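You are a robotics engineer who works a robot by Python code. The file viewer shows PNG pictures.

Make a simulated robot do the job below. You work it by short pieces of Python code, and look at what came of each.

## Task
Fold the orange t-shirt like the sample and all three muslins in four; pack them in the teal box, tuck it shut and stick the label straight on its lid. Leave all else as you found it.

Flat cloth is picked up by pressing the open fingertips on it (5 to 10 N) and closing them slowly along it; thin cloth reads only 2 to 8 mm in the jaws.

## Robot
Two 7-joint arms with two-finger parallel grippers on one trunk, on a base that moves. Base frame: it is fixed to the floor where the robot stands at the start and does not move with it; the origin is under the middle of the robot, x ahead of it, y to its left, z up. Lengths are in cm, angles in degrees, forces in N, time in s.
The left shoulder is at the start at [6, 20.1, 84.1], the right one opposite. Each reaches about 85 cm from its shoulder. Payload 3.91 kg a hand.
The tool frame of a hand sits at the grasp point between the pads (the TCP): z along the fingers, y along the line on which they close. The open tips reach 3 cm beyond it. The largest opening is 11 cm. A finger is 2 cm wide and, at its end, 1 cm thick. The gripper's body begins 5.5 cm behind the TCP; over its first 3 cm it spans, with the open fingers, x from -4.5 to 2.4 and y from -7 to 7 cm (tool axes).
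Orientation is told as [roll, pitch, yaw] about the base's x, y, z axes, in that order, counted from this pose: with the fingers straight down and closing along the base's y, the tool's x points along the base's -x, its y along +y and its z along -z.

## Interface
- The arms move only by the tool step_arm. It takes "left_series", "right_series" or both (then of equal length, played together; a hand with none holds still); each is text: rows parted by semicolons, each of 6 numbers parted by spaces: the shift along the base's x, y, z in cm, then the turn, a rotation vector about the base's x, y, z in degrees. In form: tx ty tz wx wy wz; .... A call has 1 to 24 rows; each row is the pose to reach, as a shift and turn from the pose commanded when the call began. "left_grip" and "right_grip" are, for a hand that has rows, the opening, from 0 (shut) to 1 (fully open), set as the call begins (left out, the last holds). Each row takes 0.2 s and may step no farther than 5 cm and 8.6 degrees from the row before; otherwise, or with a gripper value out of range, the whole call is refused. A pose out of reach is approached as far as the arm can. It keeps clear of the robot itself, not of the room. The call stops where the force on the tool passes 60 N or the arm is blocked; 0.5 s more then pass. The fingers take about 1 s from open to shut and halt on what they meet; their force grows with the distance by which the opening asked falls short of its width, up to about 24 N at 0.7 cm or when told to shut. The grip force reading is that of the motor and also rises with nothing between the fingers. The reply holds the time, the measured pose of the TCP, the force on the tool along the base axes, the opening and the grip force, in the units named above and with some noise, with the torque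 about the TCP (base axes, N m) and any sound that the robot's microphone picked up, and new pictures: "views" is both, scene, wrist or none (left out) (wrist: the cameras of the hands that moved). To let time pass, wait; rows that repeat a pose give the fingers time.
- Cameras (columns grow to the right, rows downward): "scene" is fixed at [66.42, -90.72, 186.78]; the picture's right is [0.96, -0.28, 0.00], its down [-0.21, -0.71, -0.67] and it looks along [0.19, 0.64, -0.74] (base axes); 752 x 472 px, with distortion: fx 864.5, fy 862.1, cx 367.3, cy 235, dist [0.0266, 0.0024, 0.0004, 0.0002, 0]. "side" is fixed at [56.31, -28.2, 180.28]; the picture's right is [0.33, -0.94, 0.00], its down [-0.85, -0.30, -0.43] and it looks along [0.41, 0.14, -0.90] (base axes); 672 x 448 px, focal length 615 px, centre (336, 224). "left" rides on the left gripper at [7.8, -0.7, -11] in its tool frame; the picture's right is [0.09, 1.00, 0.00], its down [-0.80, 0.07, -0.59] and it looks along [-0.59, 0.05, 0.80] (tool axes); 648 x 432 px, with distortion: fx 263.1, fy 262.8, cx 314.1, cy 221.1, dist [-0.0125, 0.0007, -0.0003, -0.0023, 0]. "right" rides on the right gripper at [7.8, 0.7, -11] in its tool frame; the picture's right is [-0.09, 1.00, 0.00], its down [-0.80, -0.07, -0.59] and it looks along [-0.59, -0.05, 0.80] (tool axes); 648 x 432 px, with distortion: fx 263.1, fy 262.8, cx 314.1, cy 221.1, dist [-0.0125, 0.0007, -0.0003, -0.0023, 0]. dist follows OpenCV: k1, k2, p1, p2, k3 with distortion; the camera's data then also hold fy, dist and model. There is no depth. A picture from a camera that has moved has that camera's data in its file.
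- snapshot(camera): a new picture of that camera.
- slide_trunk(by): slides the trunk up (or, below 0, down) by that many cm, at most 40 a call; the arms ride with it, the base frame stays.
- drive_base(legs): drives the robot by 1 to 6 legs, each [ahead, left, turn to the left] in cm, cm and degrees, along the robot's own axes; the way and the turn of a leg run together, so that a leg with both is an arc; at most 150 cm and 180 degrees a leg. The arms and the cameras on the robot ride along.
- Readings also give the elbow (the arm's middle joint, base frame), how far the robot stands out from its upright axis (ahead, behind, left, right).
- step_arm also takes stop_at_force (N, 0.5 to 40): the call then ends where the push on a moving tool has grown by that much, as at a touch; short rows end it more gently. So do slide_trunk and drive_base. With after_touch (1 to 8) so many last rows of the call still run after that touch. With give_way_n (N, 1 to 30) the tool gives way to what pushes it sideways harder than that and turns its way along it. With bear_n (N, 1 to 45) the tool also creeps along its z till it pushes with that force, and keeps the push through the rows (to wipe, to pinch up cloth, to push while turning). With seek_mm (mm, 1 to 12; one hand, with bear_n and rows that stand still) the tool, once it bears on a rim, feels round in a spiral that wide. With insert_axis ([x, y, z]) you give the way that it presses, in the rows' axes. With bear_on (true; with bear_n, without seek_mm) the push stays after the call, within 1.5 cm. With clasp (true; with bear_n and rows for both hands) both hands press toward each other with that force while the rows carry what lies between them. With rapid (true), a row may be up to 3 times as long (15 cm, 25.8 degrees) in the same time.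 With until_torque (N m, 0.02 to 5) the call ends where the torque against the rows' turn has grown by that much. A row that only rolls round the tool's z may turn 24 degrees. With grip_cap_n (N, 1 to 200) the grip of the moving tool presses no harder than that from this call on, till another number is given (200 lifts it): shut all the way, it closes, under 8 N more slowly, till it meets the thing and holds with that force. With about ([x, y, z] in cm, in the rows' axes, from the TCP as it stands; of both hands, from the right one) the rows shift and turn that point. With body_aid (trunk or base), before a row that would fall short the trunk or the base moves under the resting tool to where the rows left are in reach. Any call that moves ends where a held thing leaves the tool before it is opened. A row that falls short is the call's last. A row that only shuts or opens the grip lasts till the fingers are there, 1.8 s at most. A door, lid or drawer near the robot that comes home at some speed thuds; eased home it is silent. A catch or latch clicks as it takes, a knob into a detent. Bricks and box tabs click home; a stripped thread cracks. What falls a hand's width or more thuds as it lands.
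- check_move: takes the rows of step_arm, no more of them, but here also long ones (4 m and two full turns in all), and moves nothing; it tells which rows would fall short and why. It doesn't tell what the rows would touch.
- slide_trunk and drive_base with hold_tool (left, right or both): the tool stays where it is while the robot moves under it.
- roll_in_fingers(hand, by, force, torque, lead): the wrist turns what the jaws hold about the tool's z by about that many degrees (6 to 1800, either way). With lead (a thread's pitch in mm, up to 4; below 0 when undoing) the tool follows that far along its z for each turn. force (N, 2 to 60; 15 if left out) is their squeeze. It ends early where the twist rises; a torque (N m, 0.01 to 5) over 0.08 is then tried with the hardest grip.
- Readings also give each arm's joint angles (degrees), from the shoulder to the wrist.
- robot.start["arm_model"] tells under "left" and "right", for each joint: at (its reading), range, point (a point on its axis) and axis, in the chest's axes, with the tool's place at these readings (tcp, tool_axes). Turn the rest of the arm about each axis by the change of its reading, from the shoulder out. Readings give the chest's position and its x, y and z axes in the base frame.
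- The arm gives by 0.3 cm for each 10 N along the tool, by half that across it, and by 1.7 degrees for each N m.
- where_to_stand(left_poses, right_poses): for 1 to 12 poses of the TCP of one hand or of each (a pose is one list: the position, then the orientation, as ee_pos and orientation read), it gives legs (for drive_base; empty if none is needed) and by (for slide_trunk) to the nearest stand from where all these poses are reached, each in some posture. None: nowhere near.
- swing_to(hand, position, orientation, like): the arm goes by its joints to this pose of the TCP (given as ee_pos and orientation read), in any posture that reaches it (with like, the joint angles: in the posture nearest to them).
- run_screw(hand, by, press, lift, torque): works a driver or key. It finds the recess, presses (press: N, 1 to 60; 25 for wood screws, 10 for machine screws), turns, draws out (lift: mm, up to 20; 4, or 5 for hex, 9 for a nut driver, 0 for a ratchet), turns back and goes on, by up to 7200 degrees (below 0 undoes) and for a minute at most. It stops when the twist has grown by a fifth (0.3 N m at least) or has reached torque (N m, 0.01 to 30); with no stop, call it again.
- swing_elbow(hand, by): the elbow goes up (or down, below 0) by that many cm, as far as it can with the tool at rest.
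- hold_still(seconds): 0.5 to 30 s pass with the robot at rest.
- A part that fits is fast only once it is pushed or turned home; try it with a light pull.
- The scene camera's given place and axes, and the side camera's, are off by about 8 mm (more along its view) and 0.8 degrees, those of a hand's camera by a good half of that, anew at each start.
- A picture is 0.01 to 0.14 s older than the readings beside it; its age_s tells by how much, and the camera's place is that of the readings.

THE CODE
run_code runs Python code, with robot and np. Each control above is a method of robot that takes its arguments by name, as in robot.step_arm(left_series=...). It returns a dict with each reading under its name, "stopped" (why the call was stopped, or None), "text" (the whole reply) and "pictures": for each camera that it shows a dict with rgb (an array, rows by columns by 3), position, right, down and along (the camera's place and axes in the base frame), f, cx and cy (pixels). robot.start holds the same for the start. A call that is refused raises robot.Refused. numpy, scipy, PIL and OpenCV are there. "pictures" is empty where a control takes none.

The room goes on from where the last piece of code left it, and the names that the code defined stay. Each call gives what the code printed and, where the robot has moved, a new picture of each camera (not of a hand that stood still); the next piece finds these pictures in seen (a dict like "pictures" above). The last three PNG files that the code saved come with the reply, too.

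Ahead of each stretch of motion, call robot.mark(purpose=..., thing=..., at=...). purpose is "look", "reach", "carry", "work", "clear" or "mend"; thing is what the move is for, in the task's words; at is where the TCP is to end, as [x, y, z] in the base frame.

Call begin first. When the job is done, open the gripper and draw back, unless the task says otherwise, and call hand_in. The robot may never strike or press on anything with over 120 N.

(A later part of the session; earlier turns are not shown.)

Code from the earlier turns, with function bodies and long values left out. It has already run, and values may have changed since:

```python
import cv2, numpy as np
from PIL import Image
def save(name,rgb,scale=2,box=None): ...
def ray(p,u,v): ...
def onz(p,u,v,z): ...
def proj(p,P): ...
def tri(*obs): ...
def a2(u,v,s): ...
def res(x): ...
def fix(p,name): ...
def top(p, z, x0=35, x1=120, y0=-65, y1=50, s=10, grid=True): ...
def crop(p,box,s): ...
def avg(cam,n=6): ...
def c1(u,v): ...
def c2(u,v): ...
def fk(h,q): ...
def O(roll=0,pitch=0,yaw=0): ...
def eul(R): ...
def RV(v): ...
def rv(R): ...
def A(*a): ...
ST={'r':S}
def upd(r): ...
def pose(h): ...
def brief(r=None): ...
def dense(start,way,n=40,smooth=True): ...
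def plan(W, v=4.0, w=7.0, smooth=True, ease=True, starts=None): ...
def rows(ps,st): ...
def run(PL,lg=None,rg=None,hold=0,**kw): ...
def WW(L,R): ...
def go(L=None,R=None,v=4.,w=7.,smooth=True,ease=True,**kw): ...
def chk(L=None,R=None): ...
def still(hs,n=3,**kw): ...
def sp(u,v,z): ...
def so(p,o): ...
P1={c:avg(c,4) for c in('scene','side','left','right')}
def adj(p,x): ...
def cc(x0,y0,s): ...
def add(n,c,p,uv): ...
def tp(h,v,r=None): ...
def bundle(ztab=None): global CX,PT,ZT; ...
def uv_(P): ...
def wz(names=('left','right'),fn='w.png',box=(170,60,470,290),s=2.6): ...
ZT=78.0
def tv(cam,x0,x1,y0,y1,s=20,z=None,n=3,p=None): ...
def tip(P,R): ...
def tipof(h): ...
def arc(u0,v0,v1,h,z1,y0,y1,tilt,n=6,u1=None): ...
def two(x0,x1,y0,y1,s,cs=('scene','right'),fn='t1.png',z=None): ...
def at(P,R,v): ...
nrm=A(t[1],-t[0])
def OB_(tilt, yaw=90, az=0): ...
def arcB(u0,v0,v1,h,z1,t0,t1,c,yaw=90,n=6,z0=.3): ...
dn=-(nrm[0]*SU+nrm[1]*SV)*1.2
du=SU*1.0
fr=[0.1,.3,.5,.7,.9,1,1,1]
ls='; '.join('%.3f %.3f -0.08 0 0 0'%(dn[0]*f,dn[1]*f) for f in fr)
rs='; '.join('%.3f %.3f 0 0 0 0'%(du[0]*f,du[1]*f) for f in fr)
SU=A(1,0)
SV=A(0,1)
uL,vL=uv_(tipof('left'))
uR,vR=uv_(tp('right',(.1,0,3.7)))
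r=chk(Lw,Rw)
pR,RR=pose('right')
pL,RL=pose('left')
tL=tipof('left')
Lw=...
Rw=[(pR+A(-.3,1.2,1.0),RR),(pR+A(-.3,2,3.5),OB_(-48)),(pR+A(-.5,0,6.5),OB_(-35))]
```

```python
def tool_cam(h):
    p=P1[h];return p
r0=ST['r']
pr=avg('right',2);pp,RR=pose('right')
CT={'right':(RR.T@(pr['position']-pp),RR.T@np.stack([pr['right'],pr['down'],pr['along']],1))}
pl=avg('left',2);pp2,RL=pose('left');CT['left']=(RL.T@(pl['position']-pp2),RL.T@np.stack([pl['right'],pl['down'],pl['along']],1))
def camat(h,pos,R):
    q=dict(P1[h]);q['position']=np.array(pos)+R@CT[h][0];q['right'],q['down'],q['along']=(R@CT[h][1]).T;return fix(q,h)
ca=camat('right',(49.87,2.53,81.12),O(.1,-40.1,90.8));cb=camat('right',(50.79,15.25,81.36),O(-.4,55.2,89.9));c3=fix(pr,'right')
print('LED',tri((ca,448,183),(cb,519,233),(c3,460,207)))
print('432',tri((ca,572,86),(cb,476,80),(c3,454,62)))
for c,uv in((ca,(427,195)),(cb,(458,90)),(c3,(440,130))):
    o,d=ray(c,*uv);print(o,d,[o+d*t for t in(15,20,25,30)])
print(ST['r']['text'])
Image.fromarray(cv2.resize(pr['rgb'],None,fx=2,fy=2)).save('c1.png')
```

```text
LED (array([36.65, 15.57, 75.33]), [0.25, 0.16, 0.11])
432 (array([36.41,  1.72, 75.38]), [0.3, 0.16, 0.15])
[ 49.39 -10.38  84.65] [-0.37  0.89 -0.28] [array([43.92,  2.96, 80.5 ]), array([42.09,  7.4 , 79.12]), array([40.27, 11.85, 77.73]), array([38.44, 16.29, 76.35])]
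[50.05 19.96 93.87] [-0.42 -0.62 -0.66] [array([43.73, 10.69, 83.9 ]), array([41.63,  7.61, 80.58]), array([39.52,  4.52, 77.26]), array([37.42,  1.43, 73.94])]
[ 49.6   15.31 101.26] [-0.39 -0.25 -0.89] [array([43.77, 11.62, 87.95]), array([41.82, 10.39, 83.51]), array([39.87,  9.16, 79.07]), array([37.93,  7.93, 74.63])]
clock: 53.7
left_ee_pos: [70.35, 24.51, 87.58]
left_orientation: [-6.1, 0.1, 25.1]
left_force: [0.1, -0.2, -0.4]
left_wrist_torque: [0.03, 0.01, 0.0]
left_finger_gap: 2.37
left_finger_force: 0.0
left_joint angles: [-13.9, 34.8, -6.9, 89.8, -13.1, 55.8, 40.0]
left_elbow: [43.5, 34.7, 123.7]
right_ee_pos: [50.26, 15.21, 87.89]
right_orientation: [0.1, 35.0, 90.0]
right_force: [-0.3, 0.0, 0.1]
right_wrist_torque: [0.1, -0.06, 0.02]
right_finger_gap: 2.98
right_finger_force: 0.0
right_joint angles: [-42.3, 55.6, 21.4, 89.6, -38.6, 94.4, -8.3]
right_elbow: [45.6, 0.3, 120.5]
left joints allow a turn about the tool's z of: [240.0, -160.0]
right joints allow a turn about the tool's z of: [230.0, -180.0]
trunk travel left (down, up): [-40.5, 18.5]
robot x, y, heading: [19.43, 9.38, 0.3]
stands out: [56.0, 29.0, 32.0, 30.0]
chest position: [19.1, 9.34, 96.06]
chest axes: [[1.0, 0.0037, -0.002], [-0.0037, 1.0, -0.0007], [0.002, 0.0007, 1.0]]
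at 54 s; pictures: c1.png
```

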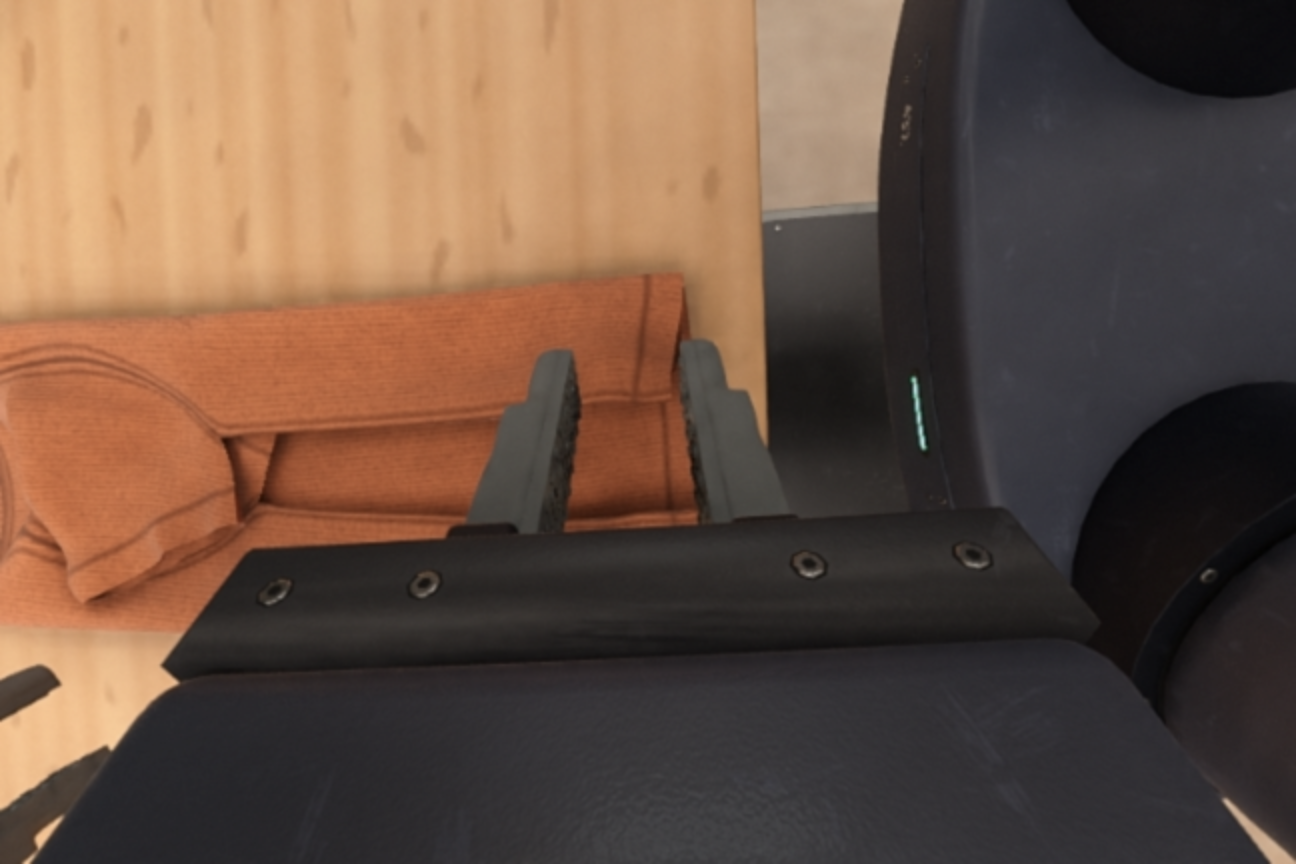

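```python
def OP(h,splay,pitch=0,az=0):  # closing along x, camera outward, wrist leaning outward by splay; pitch>0: fingers point backward (-x)
    s=1 if h=='right' else -1
    return RV((0,0,az))@RV((0,pitch,0))@RV((s*splay,0,0))@O(yaw=s*90)
print(OP('left',10,30)@A(0,0,1),OP('right',10,0)@A(0,0,1))
cH=(1,0,2.95);g=3.2
RL_,RR_=OP('left',9),OP('right',9)
xl,xr=47.9+g/2,48.6+g/2
Lw=[at((56,26,ZT+8),OP('left',9,0,60),cH),at((xl,22.7,ZT+4.5),RL_,cH),at((xl,22.7,ZT+2),RL_,cH)]
Rw=[at((xr,10.3,ZT+6),OP('right',5),cH),at((xr,10.3,ZT+4.5),RR_,cH),at((xr,10.3,ZT+2),RR_,cH)]
fL=[at((50,22.7,ZT+18),OP('left',9,5),cH),at((69,22.7,ZT+3),OP('left',9,35),cH),at((75,22.7,ZT+3),OP('left',9,20),cH)]
fR=[at((50,10.3,ZT+18),OP('right',9,5),cH),at((69,10.3,ZT+3),OP('right',9,35),cH),at((75,10.3,ZT+3),OP('right',9,20),cH)]
r=chk(Lw+fL,Rw+fR)
```

```text
[-0.49 -0.17 -0.85] [ 0.    0.17 -0.98]
every row is in reach
at 54 s; pictures: scene, side
```

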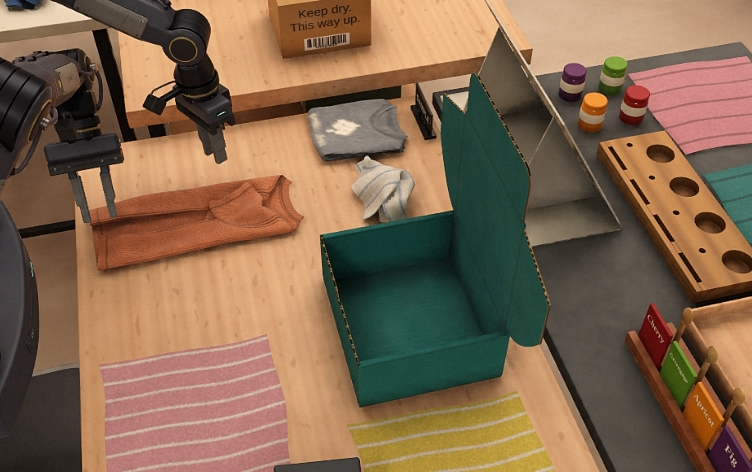

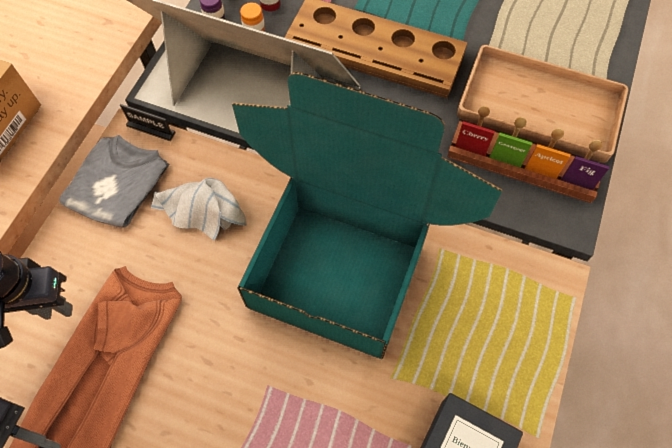

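```python
def gos(L=None,R=None,v=4.,w=7.,smooth=True,ease=True,**kw):
    PL=plan(WW(L,R),v,w,smooth,ease);N=len(next(iter(PL.values())))
    idx=sorted(set(np.linspace(0,N-1,min(N,24)).round().astype(int)))
    r=robot.check_move(**{h+'_series':rows([PL[h][i] for i in idx],pose(h)) for h in PL})
    if 'every row is in reach' not in r['text']:
        print('NOT RUN:',r['text']);raise RuntimeError('reach')
    return run(PL,**kw)
Lw=[at((63,27,ZT+8),OP('left',9,0,55),cH),at((xl+1.5,23.5,ZT+5),OP('left',9,0,8),cH),at((xl,22.7,ZT+2),RL_,cH)]
Rw=[at((xr,10.8,ZT+6),OP('right',3),cH),at((xr,10.3,ZT+4.5),RR_,cH),at((xr,10.3,ZT+2),RR_,cH)]
robot.mark(purpose='reach',thing='orange t-shirt, hem corners',at=list(Lw[-1][0]))
gos(Lw,Rw,lg=g,rg=g,w=8.2);brief();wz()
```

```text
t 57.6 stopped: None
  l [49.47, 22.14, 83.03] [0.2, -9.0, -90.1] F [-0.1, -0.3, -0.3] gap 3.16 gf 0.1 elb [34.7, 40.3, 126.5]
  r [50.21, 10.83, 83.04] [-0.2, -8.7, 90.1] F [0.1, -0.1, 0.0] gap 3.28 gf 0.1 elb [43.9, -15.2, 123.7]
  > left joints allow a turn about the tool's z of: [160.0, -320.0]
  > right joints allow a turn about the tool's z of: [280.0, -180.0]
at 58 s; pictures: scene, right, left, side, w.png
```

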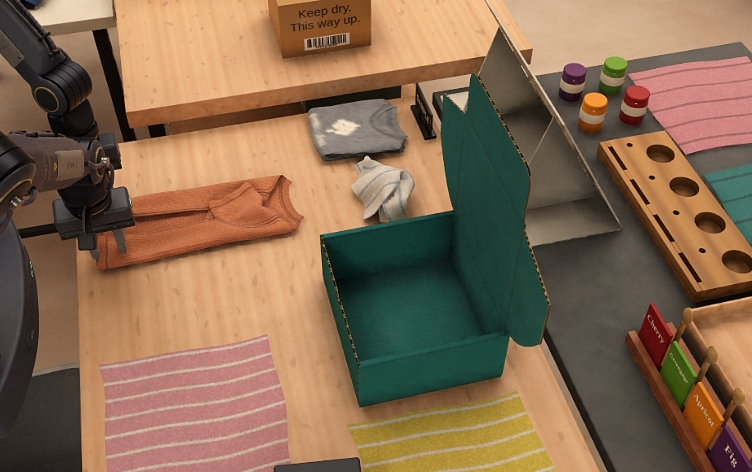

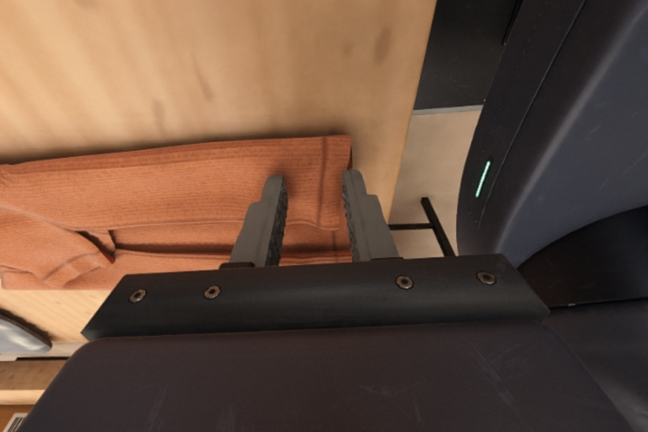

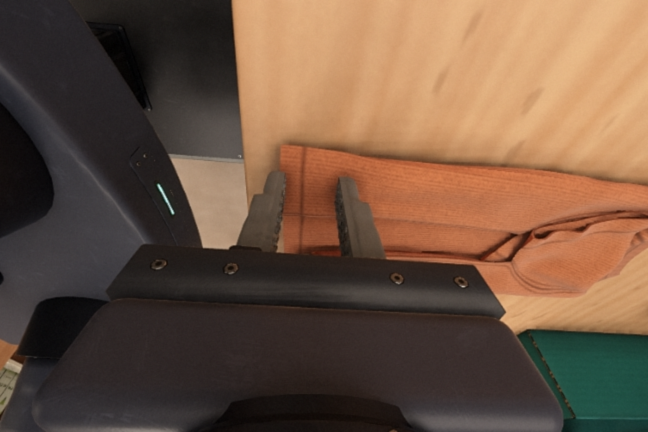

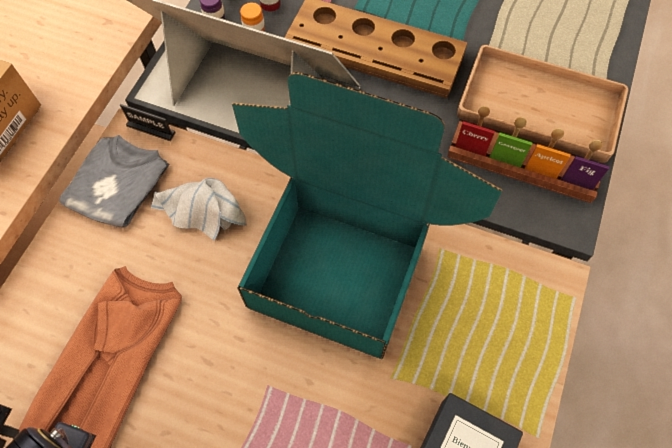

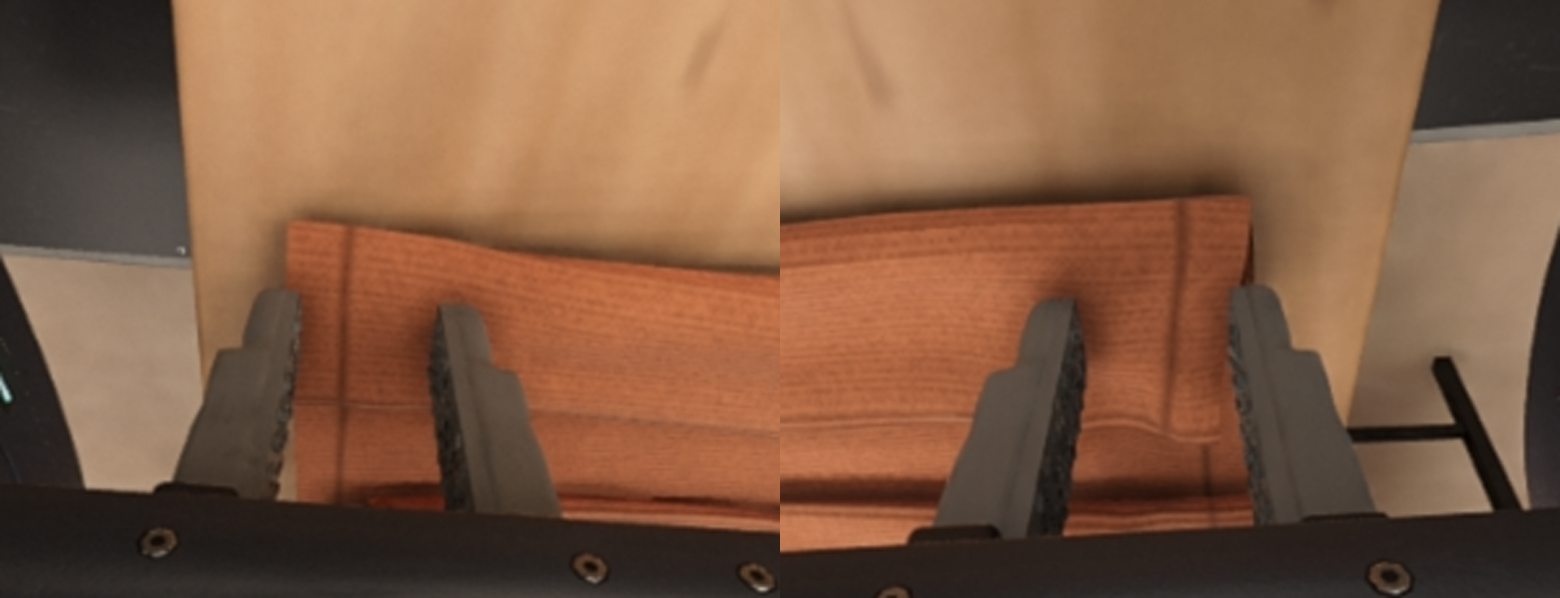

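```python
def Fz(h): return ST['r'][h+'_force'][2]
def close(sh,F=8,dz=0,cap=24,n=8):
    # close with a sideways shift sh[h]; trim the height toward the press F
    fr=[0.15,.4,.65,.85,1,1,1,1,1,1][:n];args={}
    for h in sh:
        z=np.clip((Fz(h)-F)*.035,-.2,.3)
        args[h+'_series']='; '.join('%.3f %.3f %.3f 0 0 0'%(sh[h][0]*f,sh[h][1]*f,z+dz*f) for f in fr);args[h+'_grip']=0
    return upd(robot.step_arm(**args,grip_cap_n=cap))
xl+=.2;xr+=.2
robot.mark(purpose='reach',thing='orange t-shirt, hem corners',at=[xl,22.2,81.5])
go([at((xl,22.7,ZT+.9),RL_,cH),at((xl,22.7,ZT+.3),RL_,cH)],[at((xr,10.3,ZT+.9),RR_,cH),at((xr,10.3,ZT+.3),RR_,cH)],v=.7,hold=2);brief()
close({'left':(1.2,0),'right':(1.2,0)},F=9);brief();wz()
```

```text
t 59.3 stopped: None
  l [49.73, 22.12, 81.43] [-0.3, -9.0, -90.0] F [-0.8, -0.3, 5.6] gap 3.16 gf 0.0 elb [36.6, 40.0, 125.9]
  r [50.43, 10.85, 81.5] [0.3, -9.2, 90.1] F [-0.3, -1.1, 8.6] gap 3.23 gf 0.1 elb [45.01, -14.6, 123.0]
  > left joints allow a turn about the tool's z of: [160.0, -320.0]
  > right joints allow a turn about the tool's z of: [280.0, -180.0]
t 61.0 stopped: None
  l [50.81, 22.14, 81.41] [-0.2, -9.4, -90.2] F [-2.1, -0.1, 8.7] gap 0.41 gf 23.7 elb [37.3, 40.1, 125.6]
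  r [51.56, 10.85, 81.51] [0.5, -9.2, 90.1] F [-2.1, -0.2, 7.8] gap 0.43 gf 5.0 elb [45.5, -14.8, 122.7]
  > left joints allow a turn about the tool's z of: [160.0, -310.0]
  > right joints allow a turn about the tool's z of: [280.0, -180.0]
at 61 s; pictures: scene, right, left, side, w.png
```

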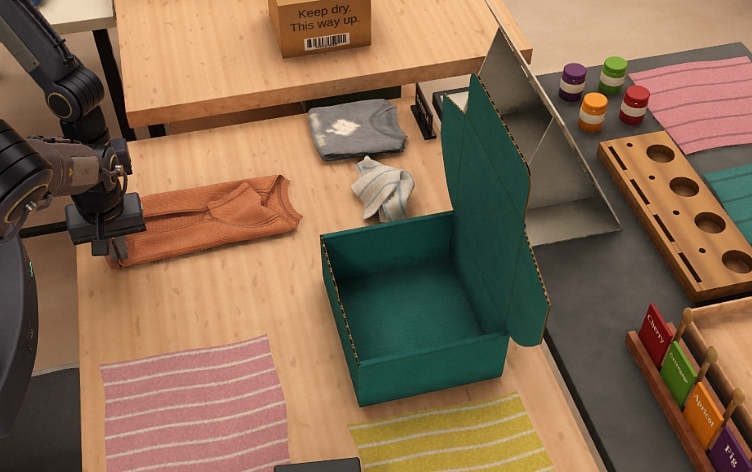

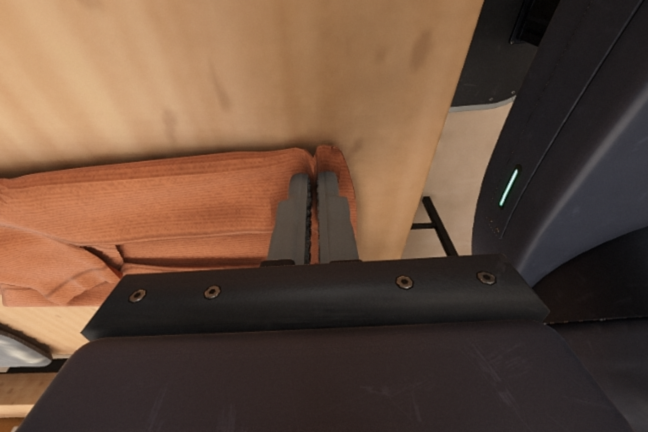

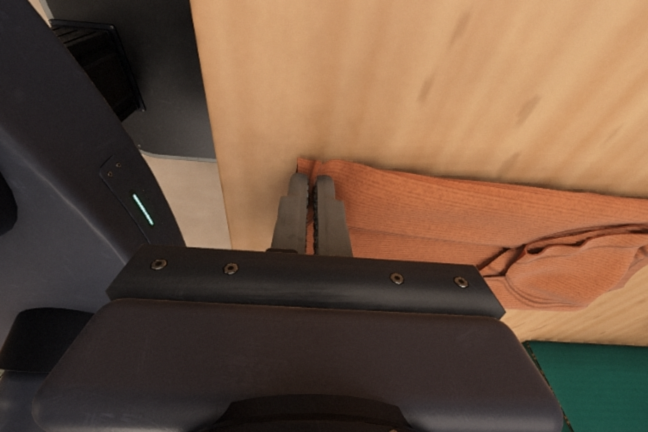

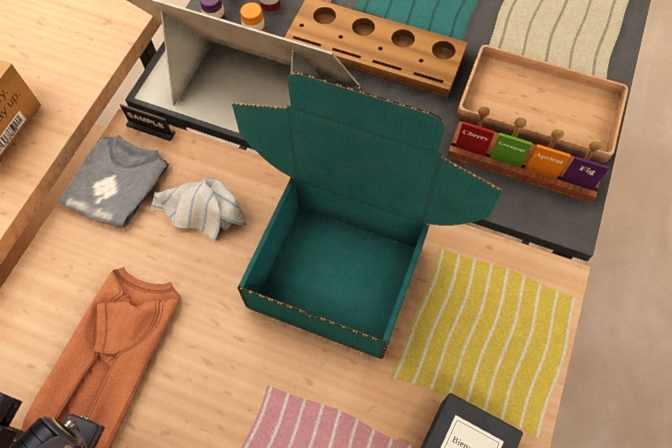

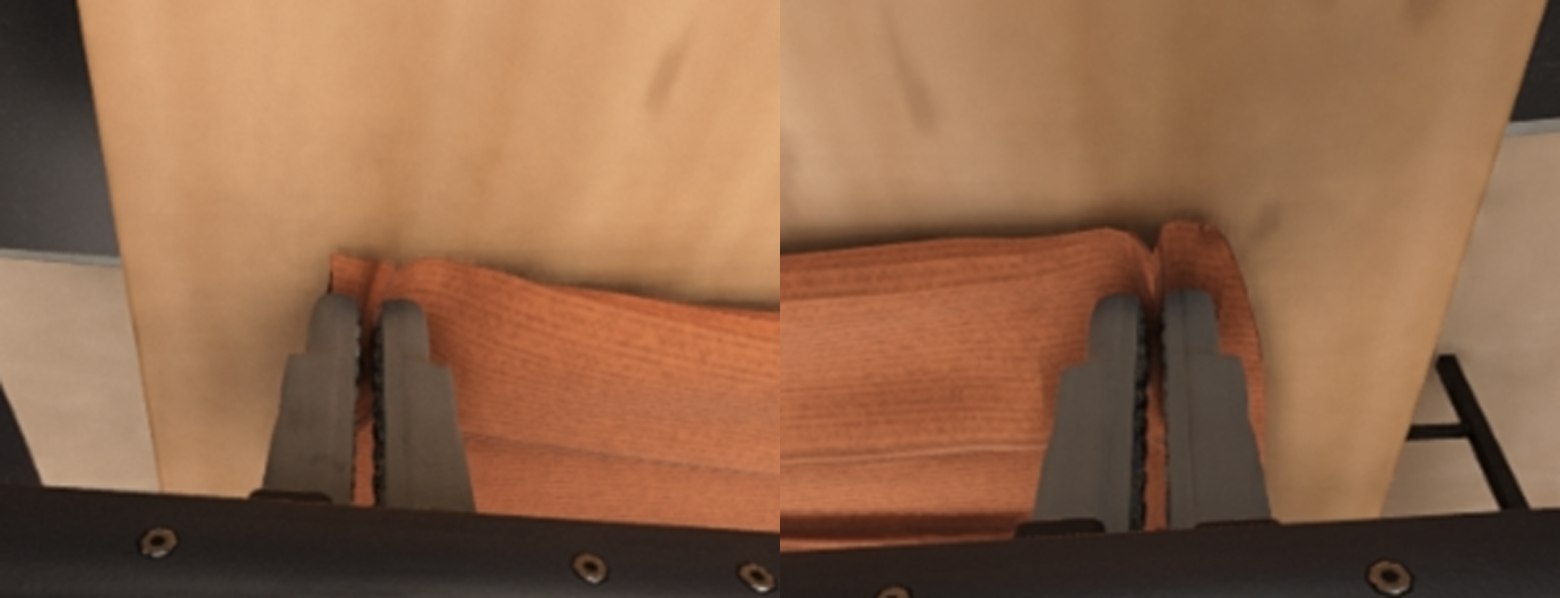

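```python
def both(x,z,pitch,yl=22.6,yr=10.4,dx=.7,splay=9):
    return tip((x,yl,ZT+z),OP('left',splay,pitch)),tip((x+dx,yr,ZT+z),OP('right',splay,pitch))
print(tipof('left'),tipof('right'))
W=[both(51,3,0,21.8,11.2),both(51.5,8,2,22.2,10.8,.5),both(53,12.5,8,22.4,10.6,.3)]
robot.mark(purpose='work',thing='orange t-shirt, fold hem up to collar',at=list(W[-1][0][0]))
gos([w[0] for w in W],[w[1] for w in W],v=2);brief();wz(box=(100,20,540,280),s=1.75);two(44,88,0,32,22,cs=('scene','side'))
```

```text
[50.8  21.65 78.45] [51.53 11.33 78.55]
t 63.1 stopped: None
  l [53.55, 22.9, 93.16] [-8.2, -8.7, -88.4] F [0.1, -0.4, -0.5] gap 0.39 gf 23.9 elb [32.4, 40.8, 127.0]
  r [53.78, 10.14, 93.21] [8.0, -8.9, 88.5] F [-0.2, 0.0, 0.0] gap 0.36 gf 2.9 elb [41.9, -18.5, 124.3]
  > left joints allow a turn about the tool's z of: [160.0, -240.0]
  > right joints allow a turn about the tool's z of: [280.0, -180.0]
at 63 s; pictures: scene, right, left, side, w.png, t1.png
```

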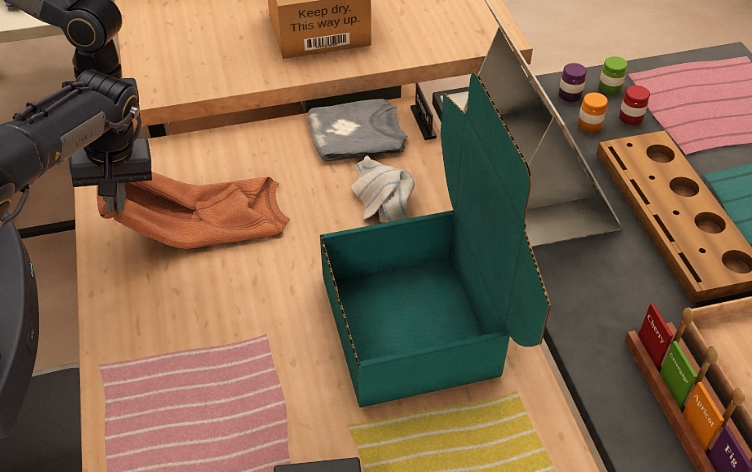

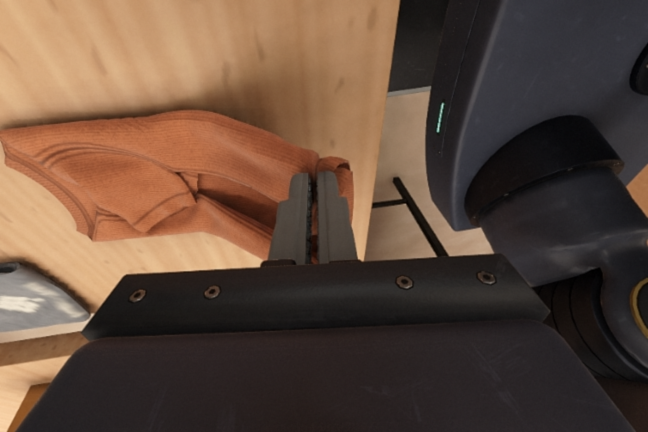

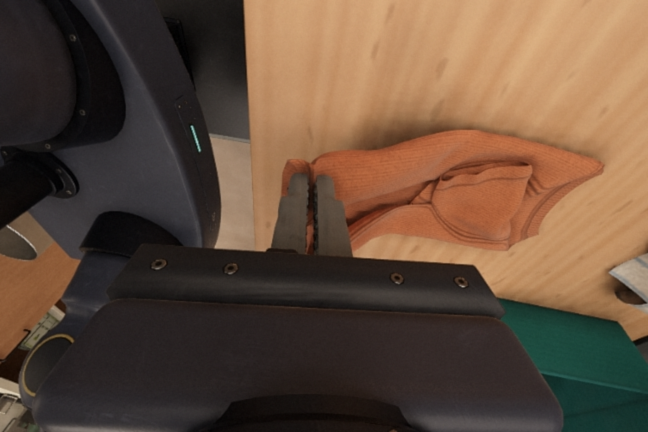

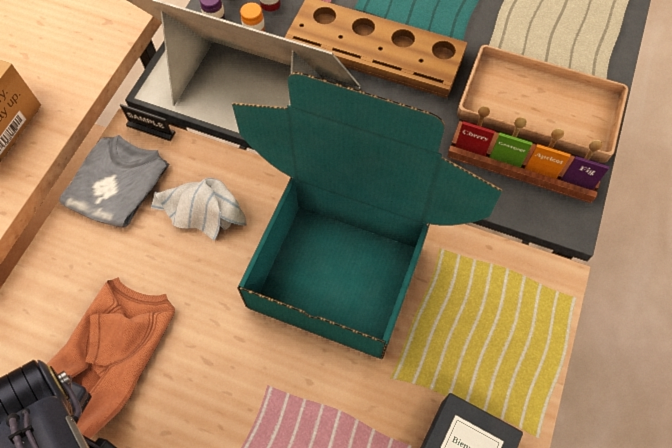

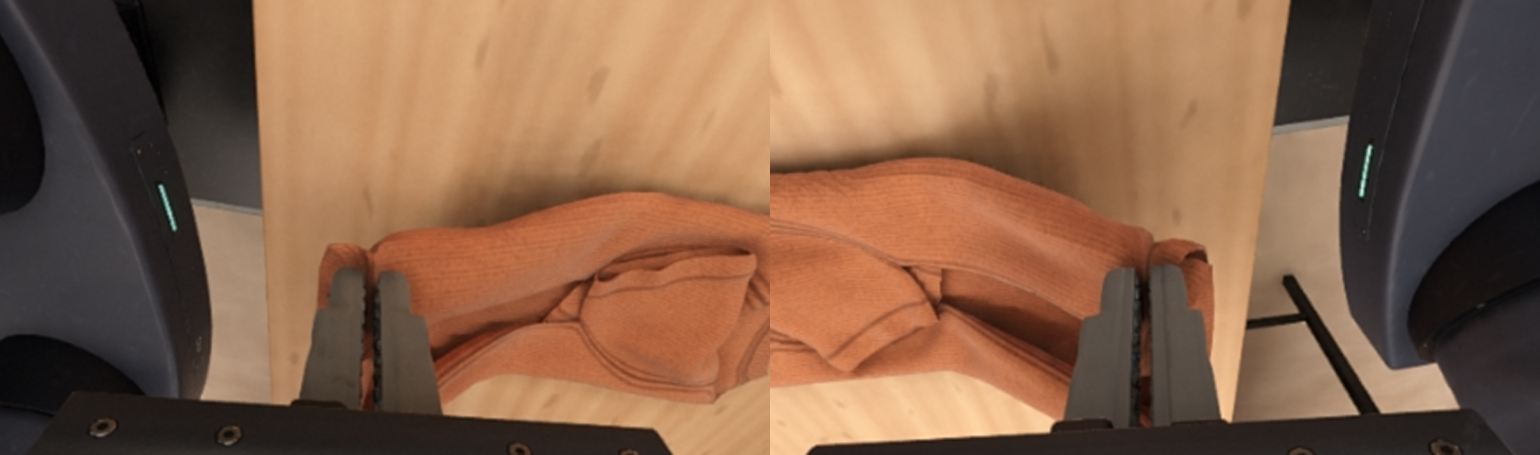

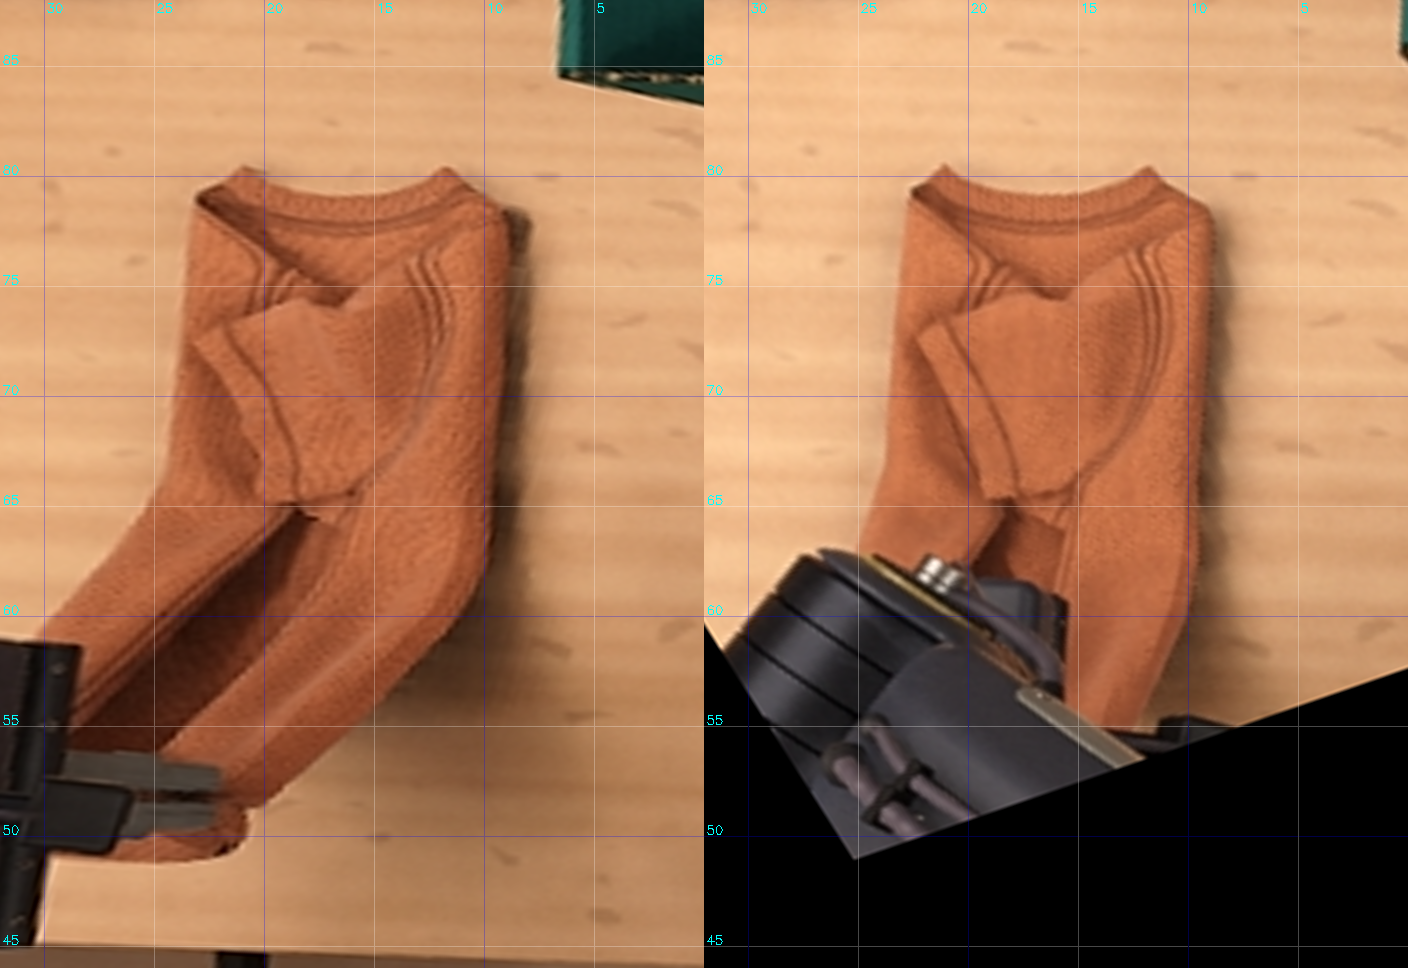

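```python
W=[both(60,12,14,22.3,10.7,0),both(67,9.3,20,22.1,10.7,0),both(72.5,5.4,24,21.8,10.7,-.2),both(75,3.1,25,21.6,10.7,-.3)]
robot.mark(purpose='work',thing='orange t-shirt, fold hem up to collar',at=list(W[-1][0][0]))
gos([w[0] for w in W],[w[1] for w in W],v=2.2,lg=0,rg=0,grip_cap_n=200);brief();wz(box=(100,20,540,280),s=1.75);two(54,88,0,32,22,cs=('scene','side'),z=ZT+1.5)
```

```text
t 66.4 stopped: None
  l [76.19, 22.05, 83.67] [-25.2, -8.1, -86.6] F [-0.4, -0.2, -0.3] gap 0.38 gf 24.2 elb [55.4, 33.8, 109.8]
  r [75.98, 10.24, 83.63] [25.1, -8.3, 86.4] F [-0.1, -0.3, -0.2] gap 0.36 gf 3.1 elb [57.2, -8.3, 105.9]
  > left joints allow a turn about the tool's z of: [110.0, -260.0]
  > right joints allow a turn about the tool's z of: [240.0, -120.0]
at 71 s; pictures: scene, right, left, side, w.png, t1.png
```

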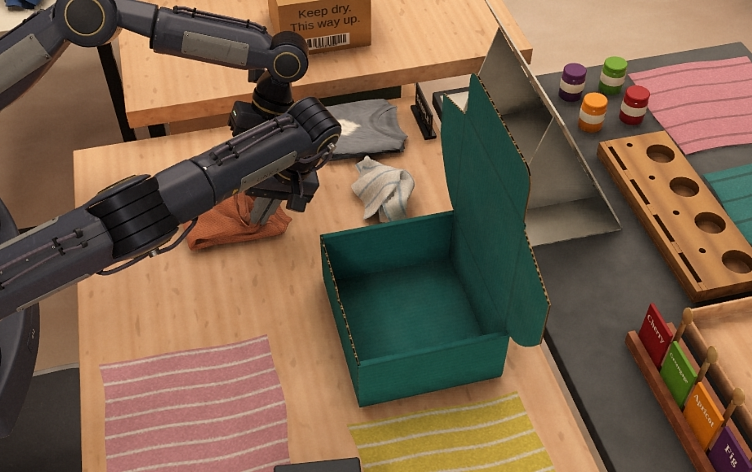

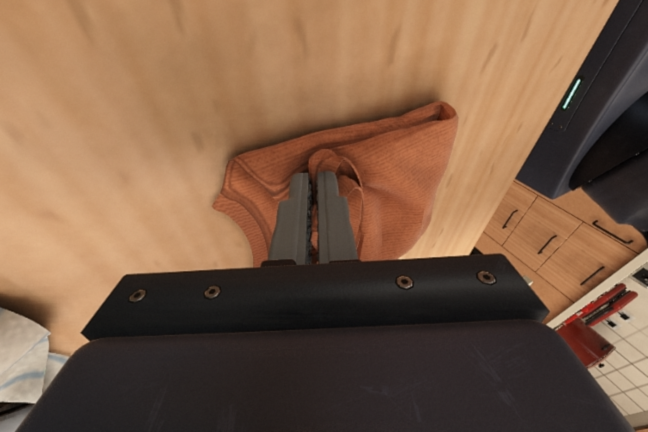

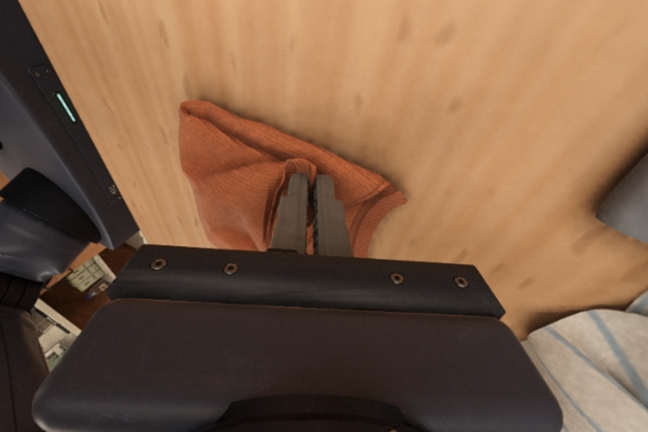

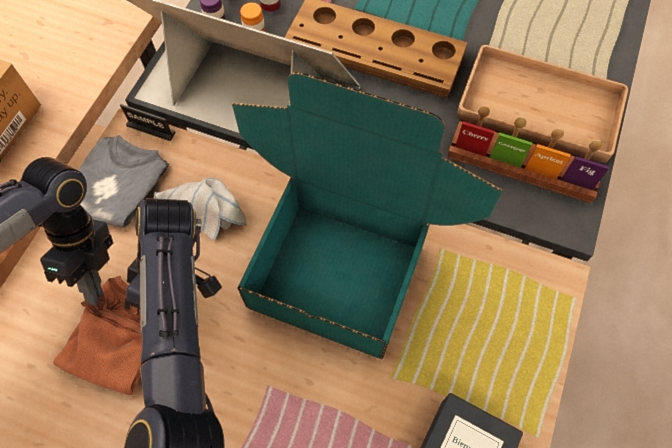

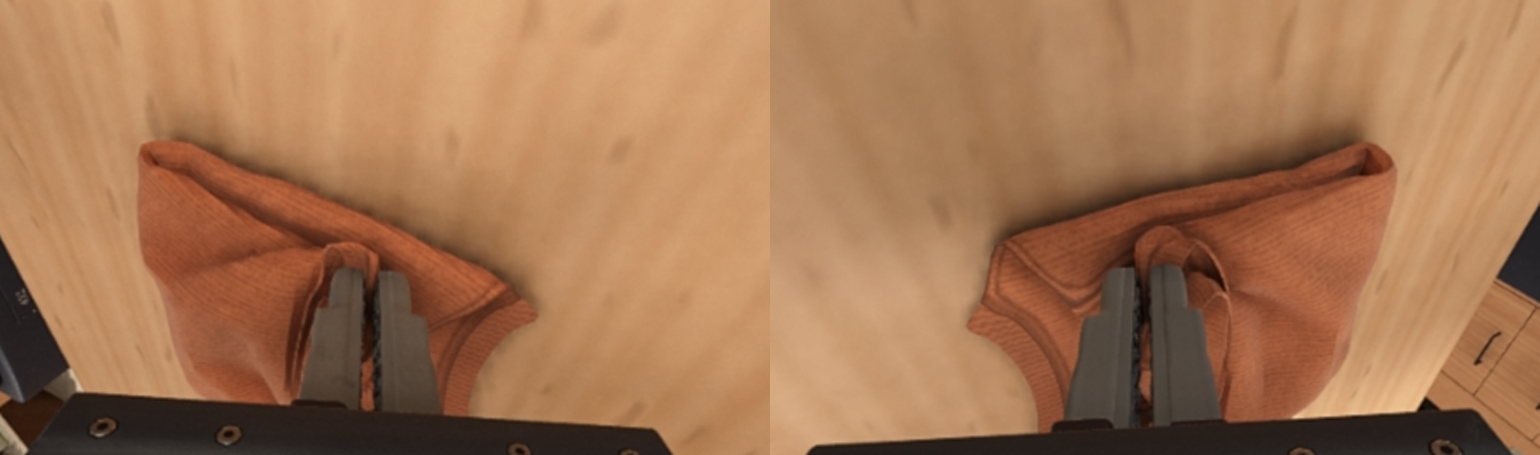

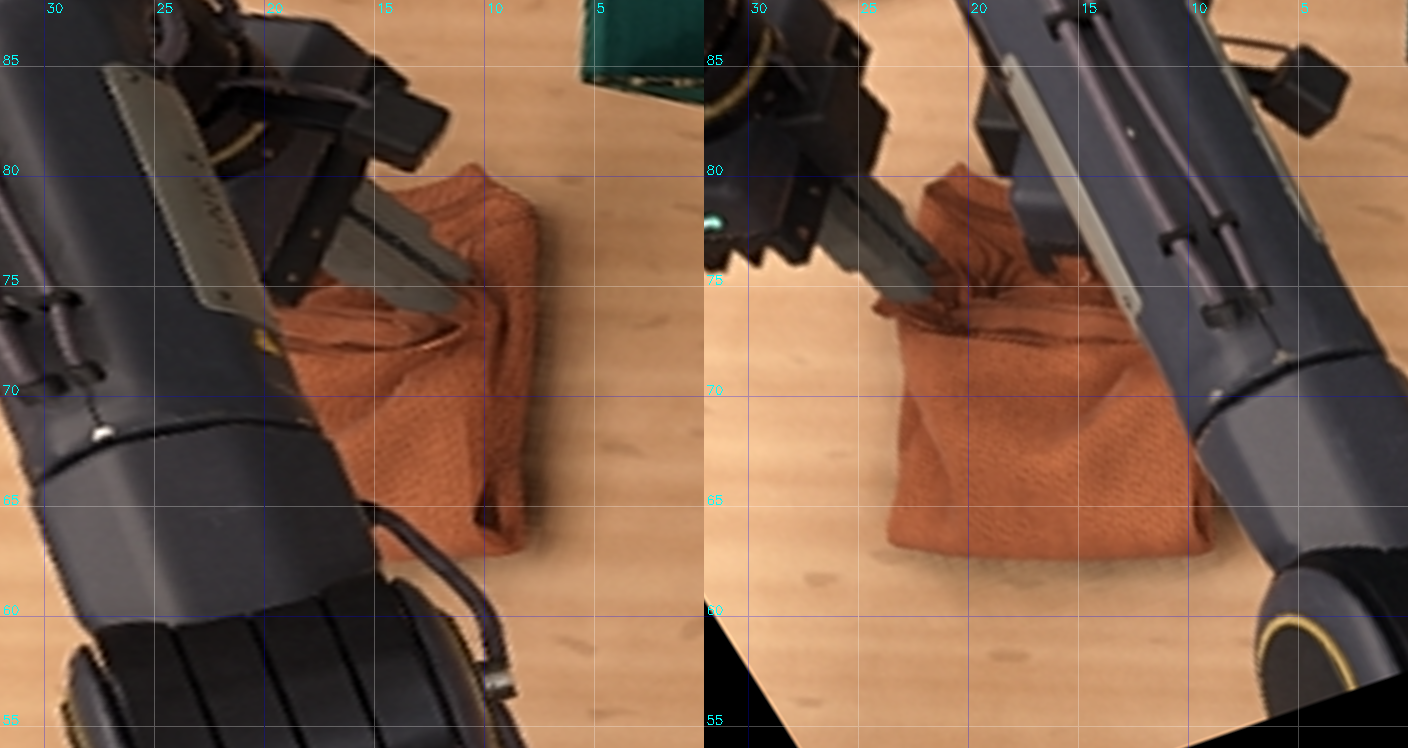

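```python
robot.mark(purpose='clear',thing='orange t-shirt',at=[74.8,22,85])
W=[both(75,3.9,15,21.6,10.7,-.3),both(74.6,3.7,0,21.2,11.1,-.3)]
gos([w[0] for w in W],[w[1] for w in W],v=2.2,lg=7,rg=7);brief();wz(box=(160,60,500,280),s=2.3);two(58,84,4,28,30,cs=('scene','side'),z=ZT+2.5)
```

```text
t 72.6 stopped: None
  l [74.62, 21.67, 84.66] [0.2, -9.3, -89.9] F [0.0, -0.4, -0.4] gap 6.97 gf 0.0 elb [49.0, 37.4, 118.4]
  r [74.24, 10.61, 84.63] [-0.2, -8.9, 89.8] F [-0.1, -0.4, -0.1] gap 6.99 gf 0.0 elb [53.0, -13.6, 114.9]
  > left joints allow a turn about the tool's z of: [120.0, -290.0]
  > right joints allow a turn about the tool's z of: [270.0, -130.0]
at 73 s; pictures: scene, right, left, side, w.png, t1.png
```

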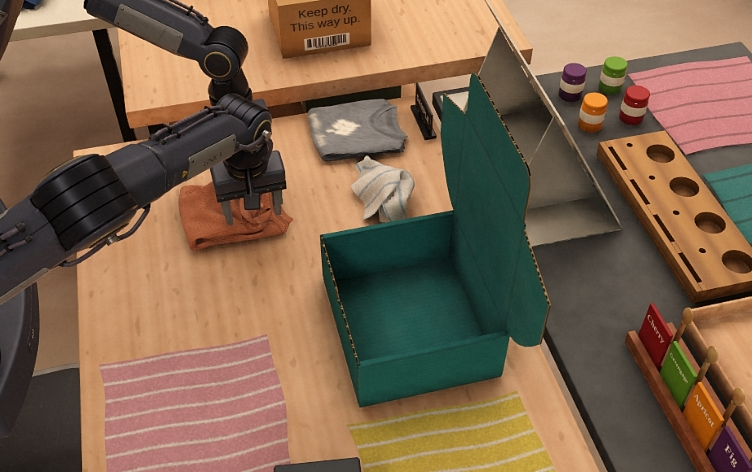

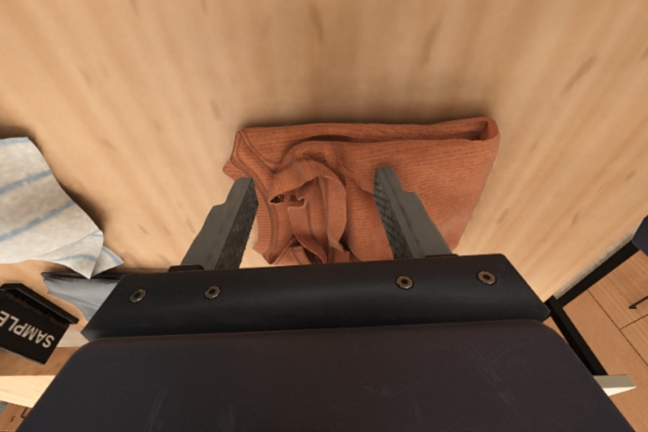

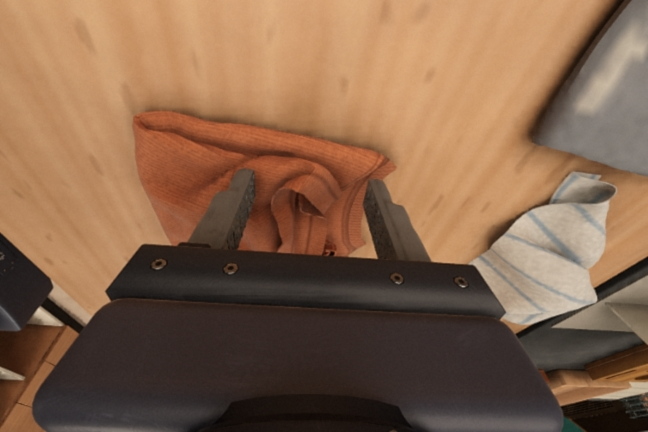

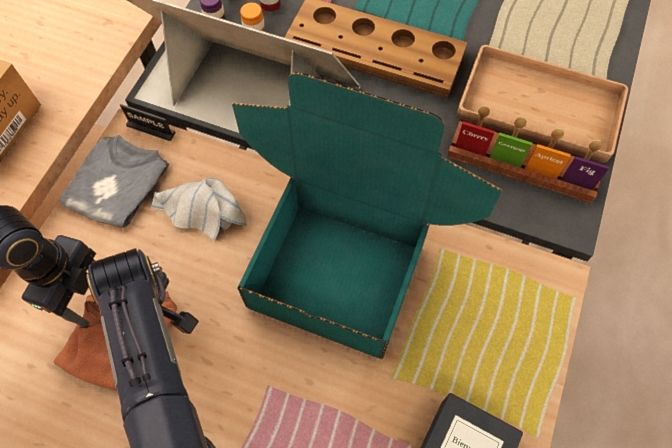

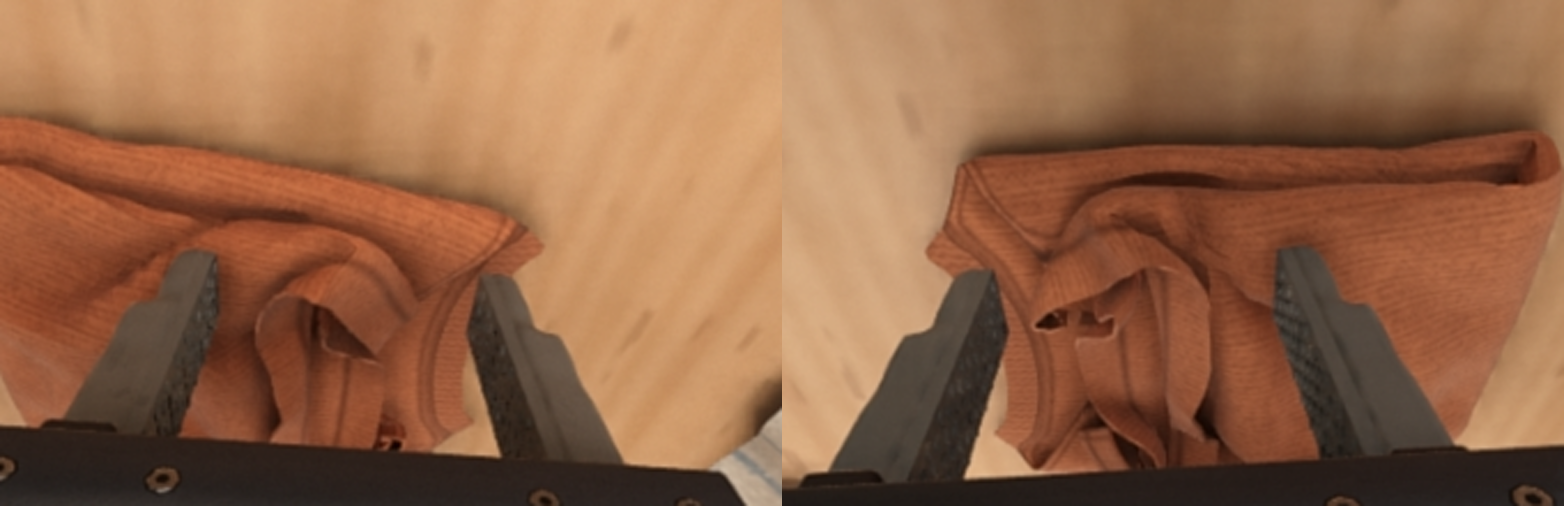

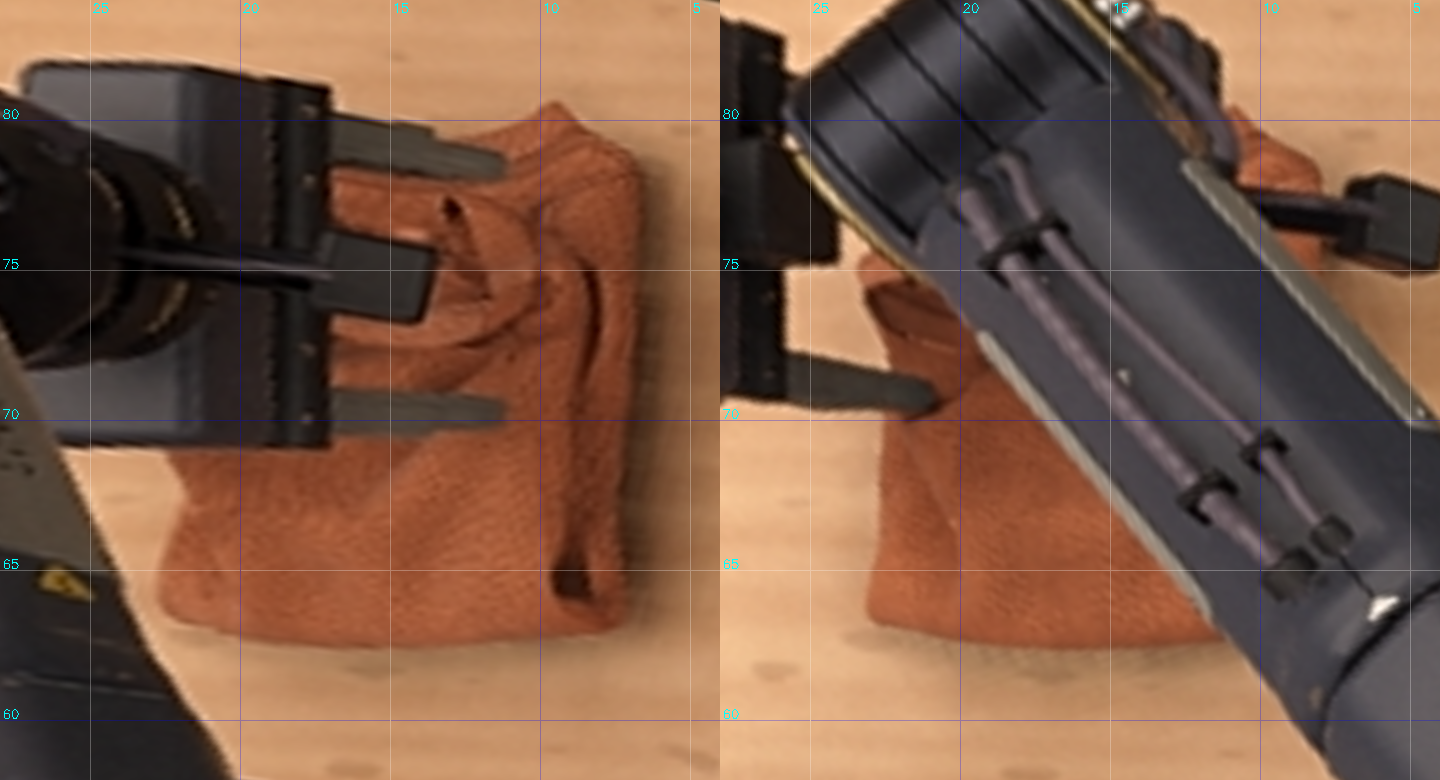

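```python
W=[both(75.2,3.5,0,19.8,12.6,0,16),both(78,3.3,-3,19.6,12.8,0,17),both(81,2.8,-3,19.6,12.8,0,17),both(83,2.8,-3,19.8,12.6,0,17),both(83.5,6.5,-5,21,11.4,0,14),both(79,12,-5,24,9,0,10)]
robot.mark(purpose='work',thing='orange t-shirt, stroke the hem flat',at=list(W[-1][0][0]))
gos([w[0] for w in W],[w[1] for w in W],v=1.8);brief();wz(box=(160,20,500,280),s=2.3);two(58,84,4,28,30,cs=('scene','side'),z=ZT+1.5)
```

```text
t 75.7 stopped: None
  l [78.79, 24.54, 92.81] [5.2, -9.8, -90.9] F [-0.1, -0.4, -0.5] gap 6.97 gf 0.0 elb [47.8, 38.0, 119.4]
  r [78.76, 8.46, 92.88] [-4.8, -10.0, 90.8] F [0.2, -0.1, 0.0] gap 6.99 gf 0.1 elb [51.9, -13.7, 116.4]
  > left joints allow a turn about the tool's z of: [110.0, -280.0]
  > right joints allow a turn about the tool's z of: [250.0, -120.0]
at 76 s; pictures: scene, right, left, side, w.png, t1.png
```

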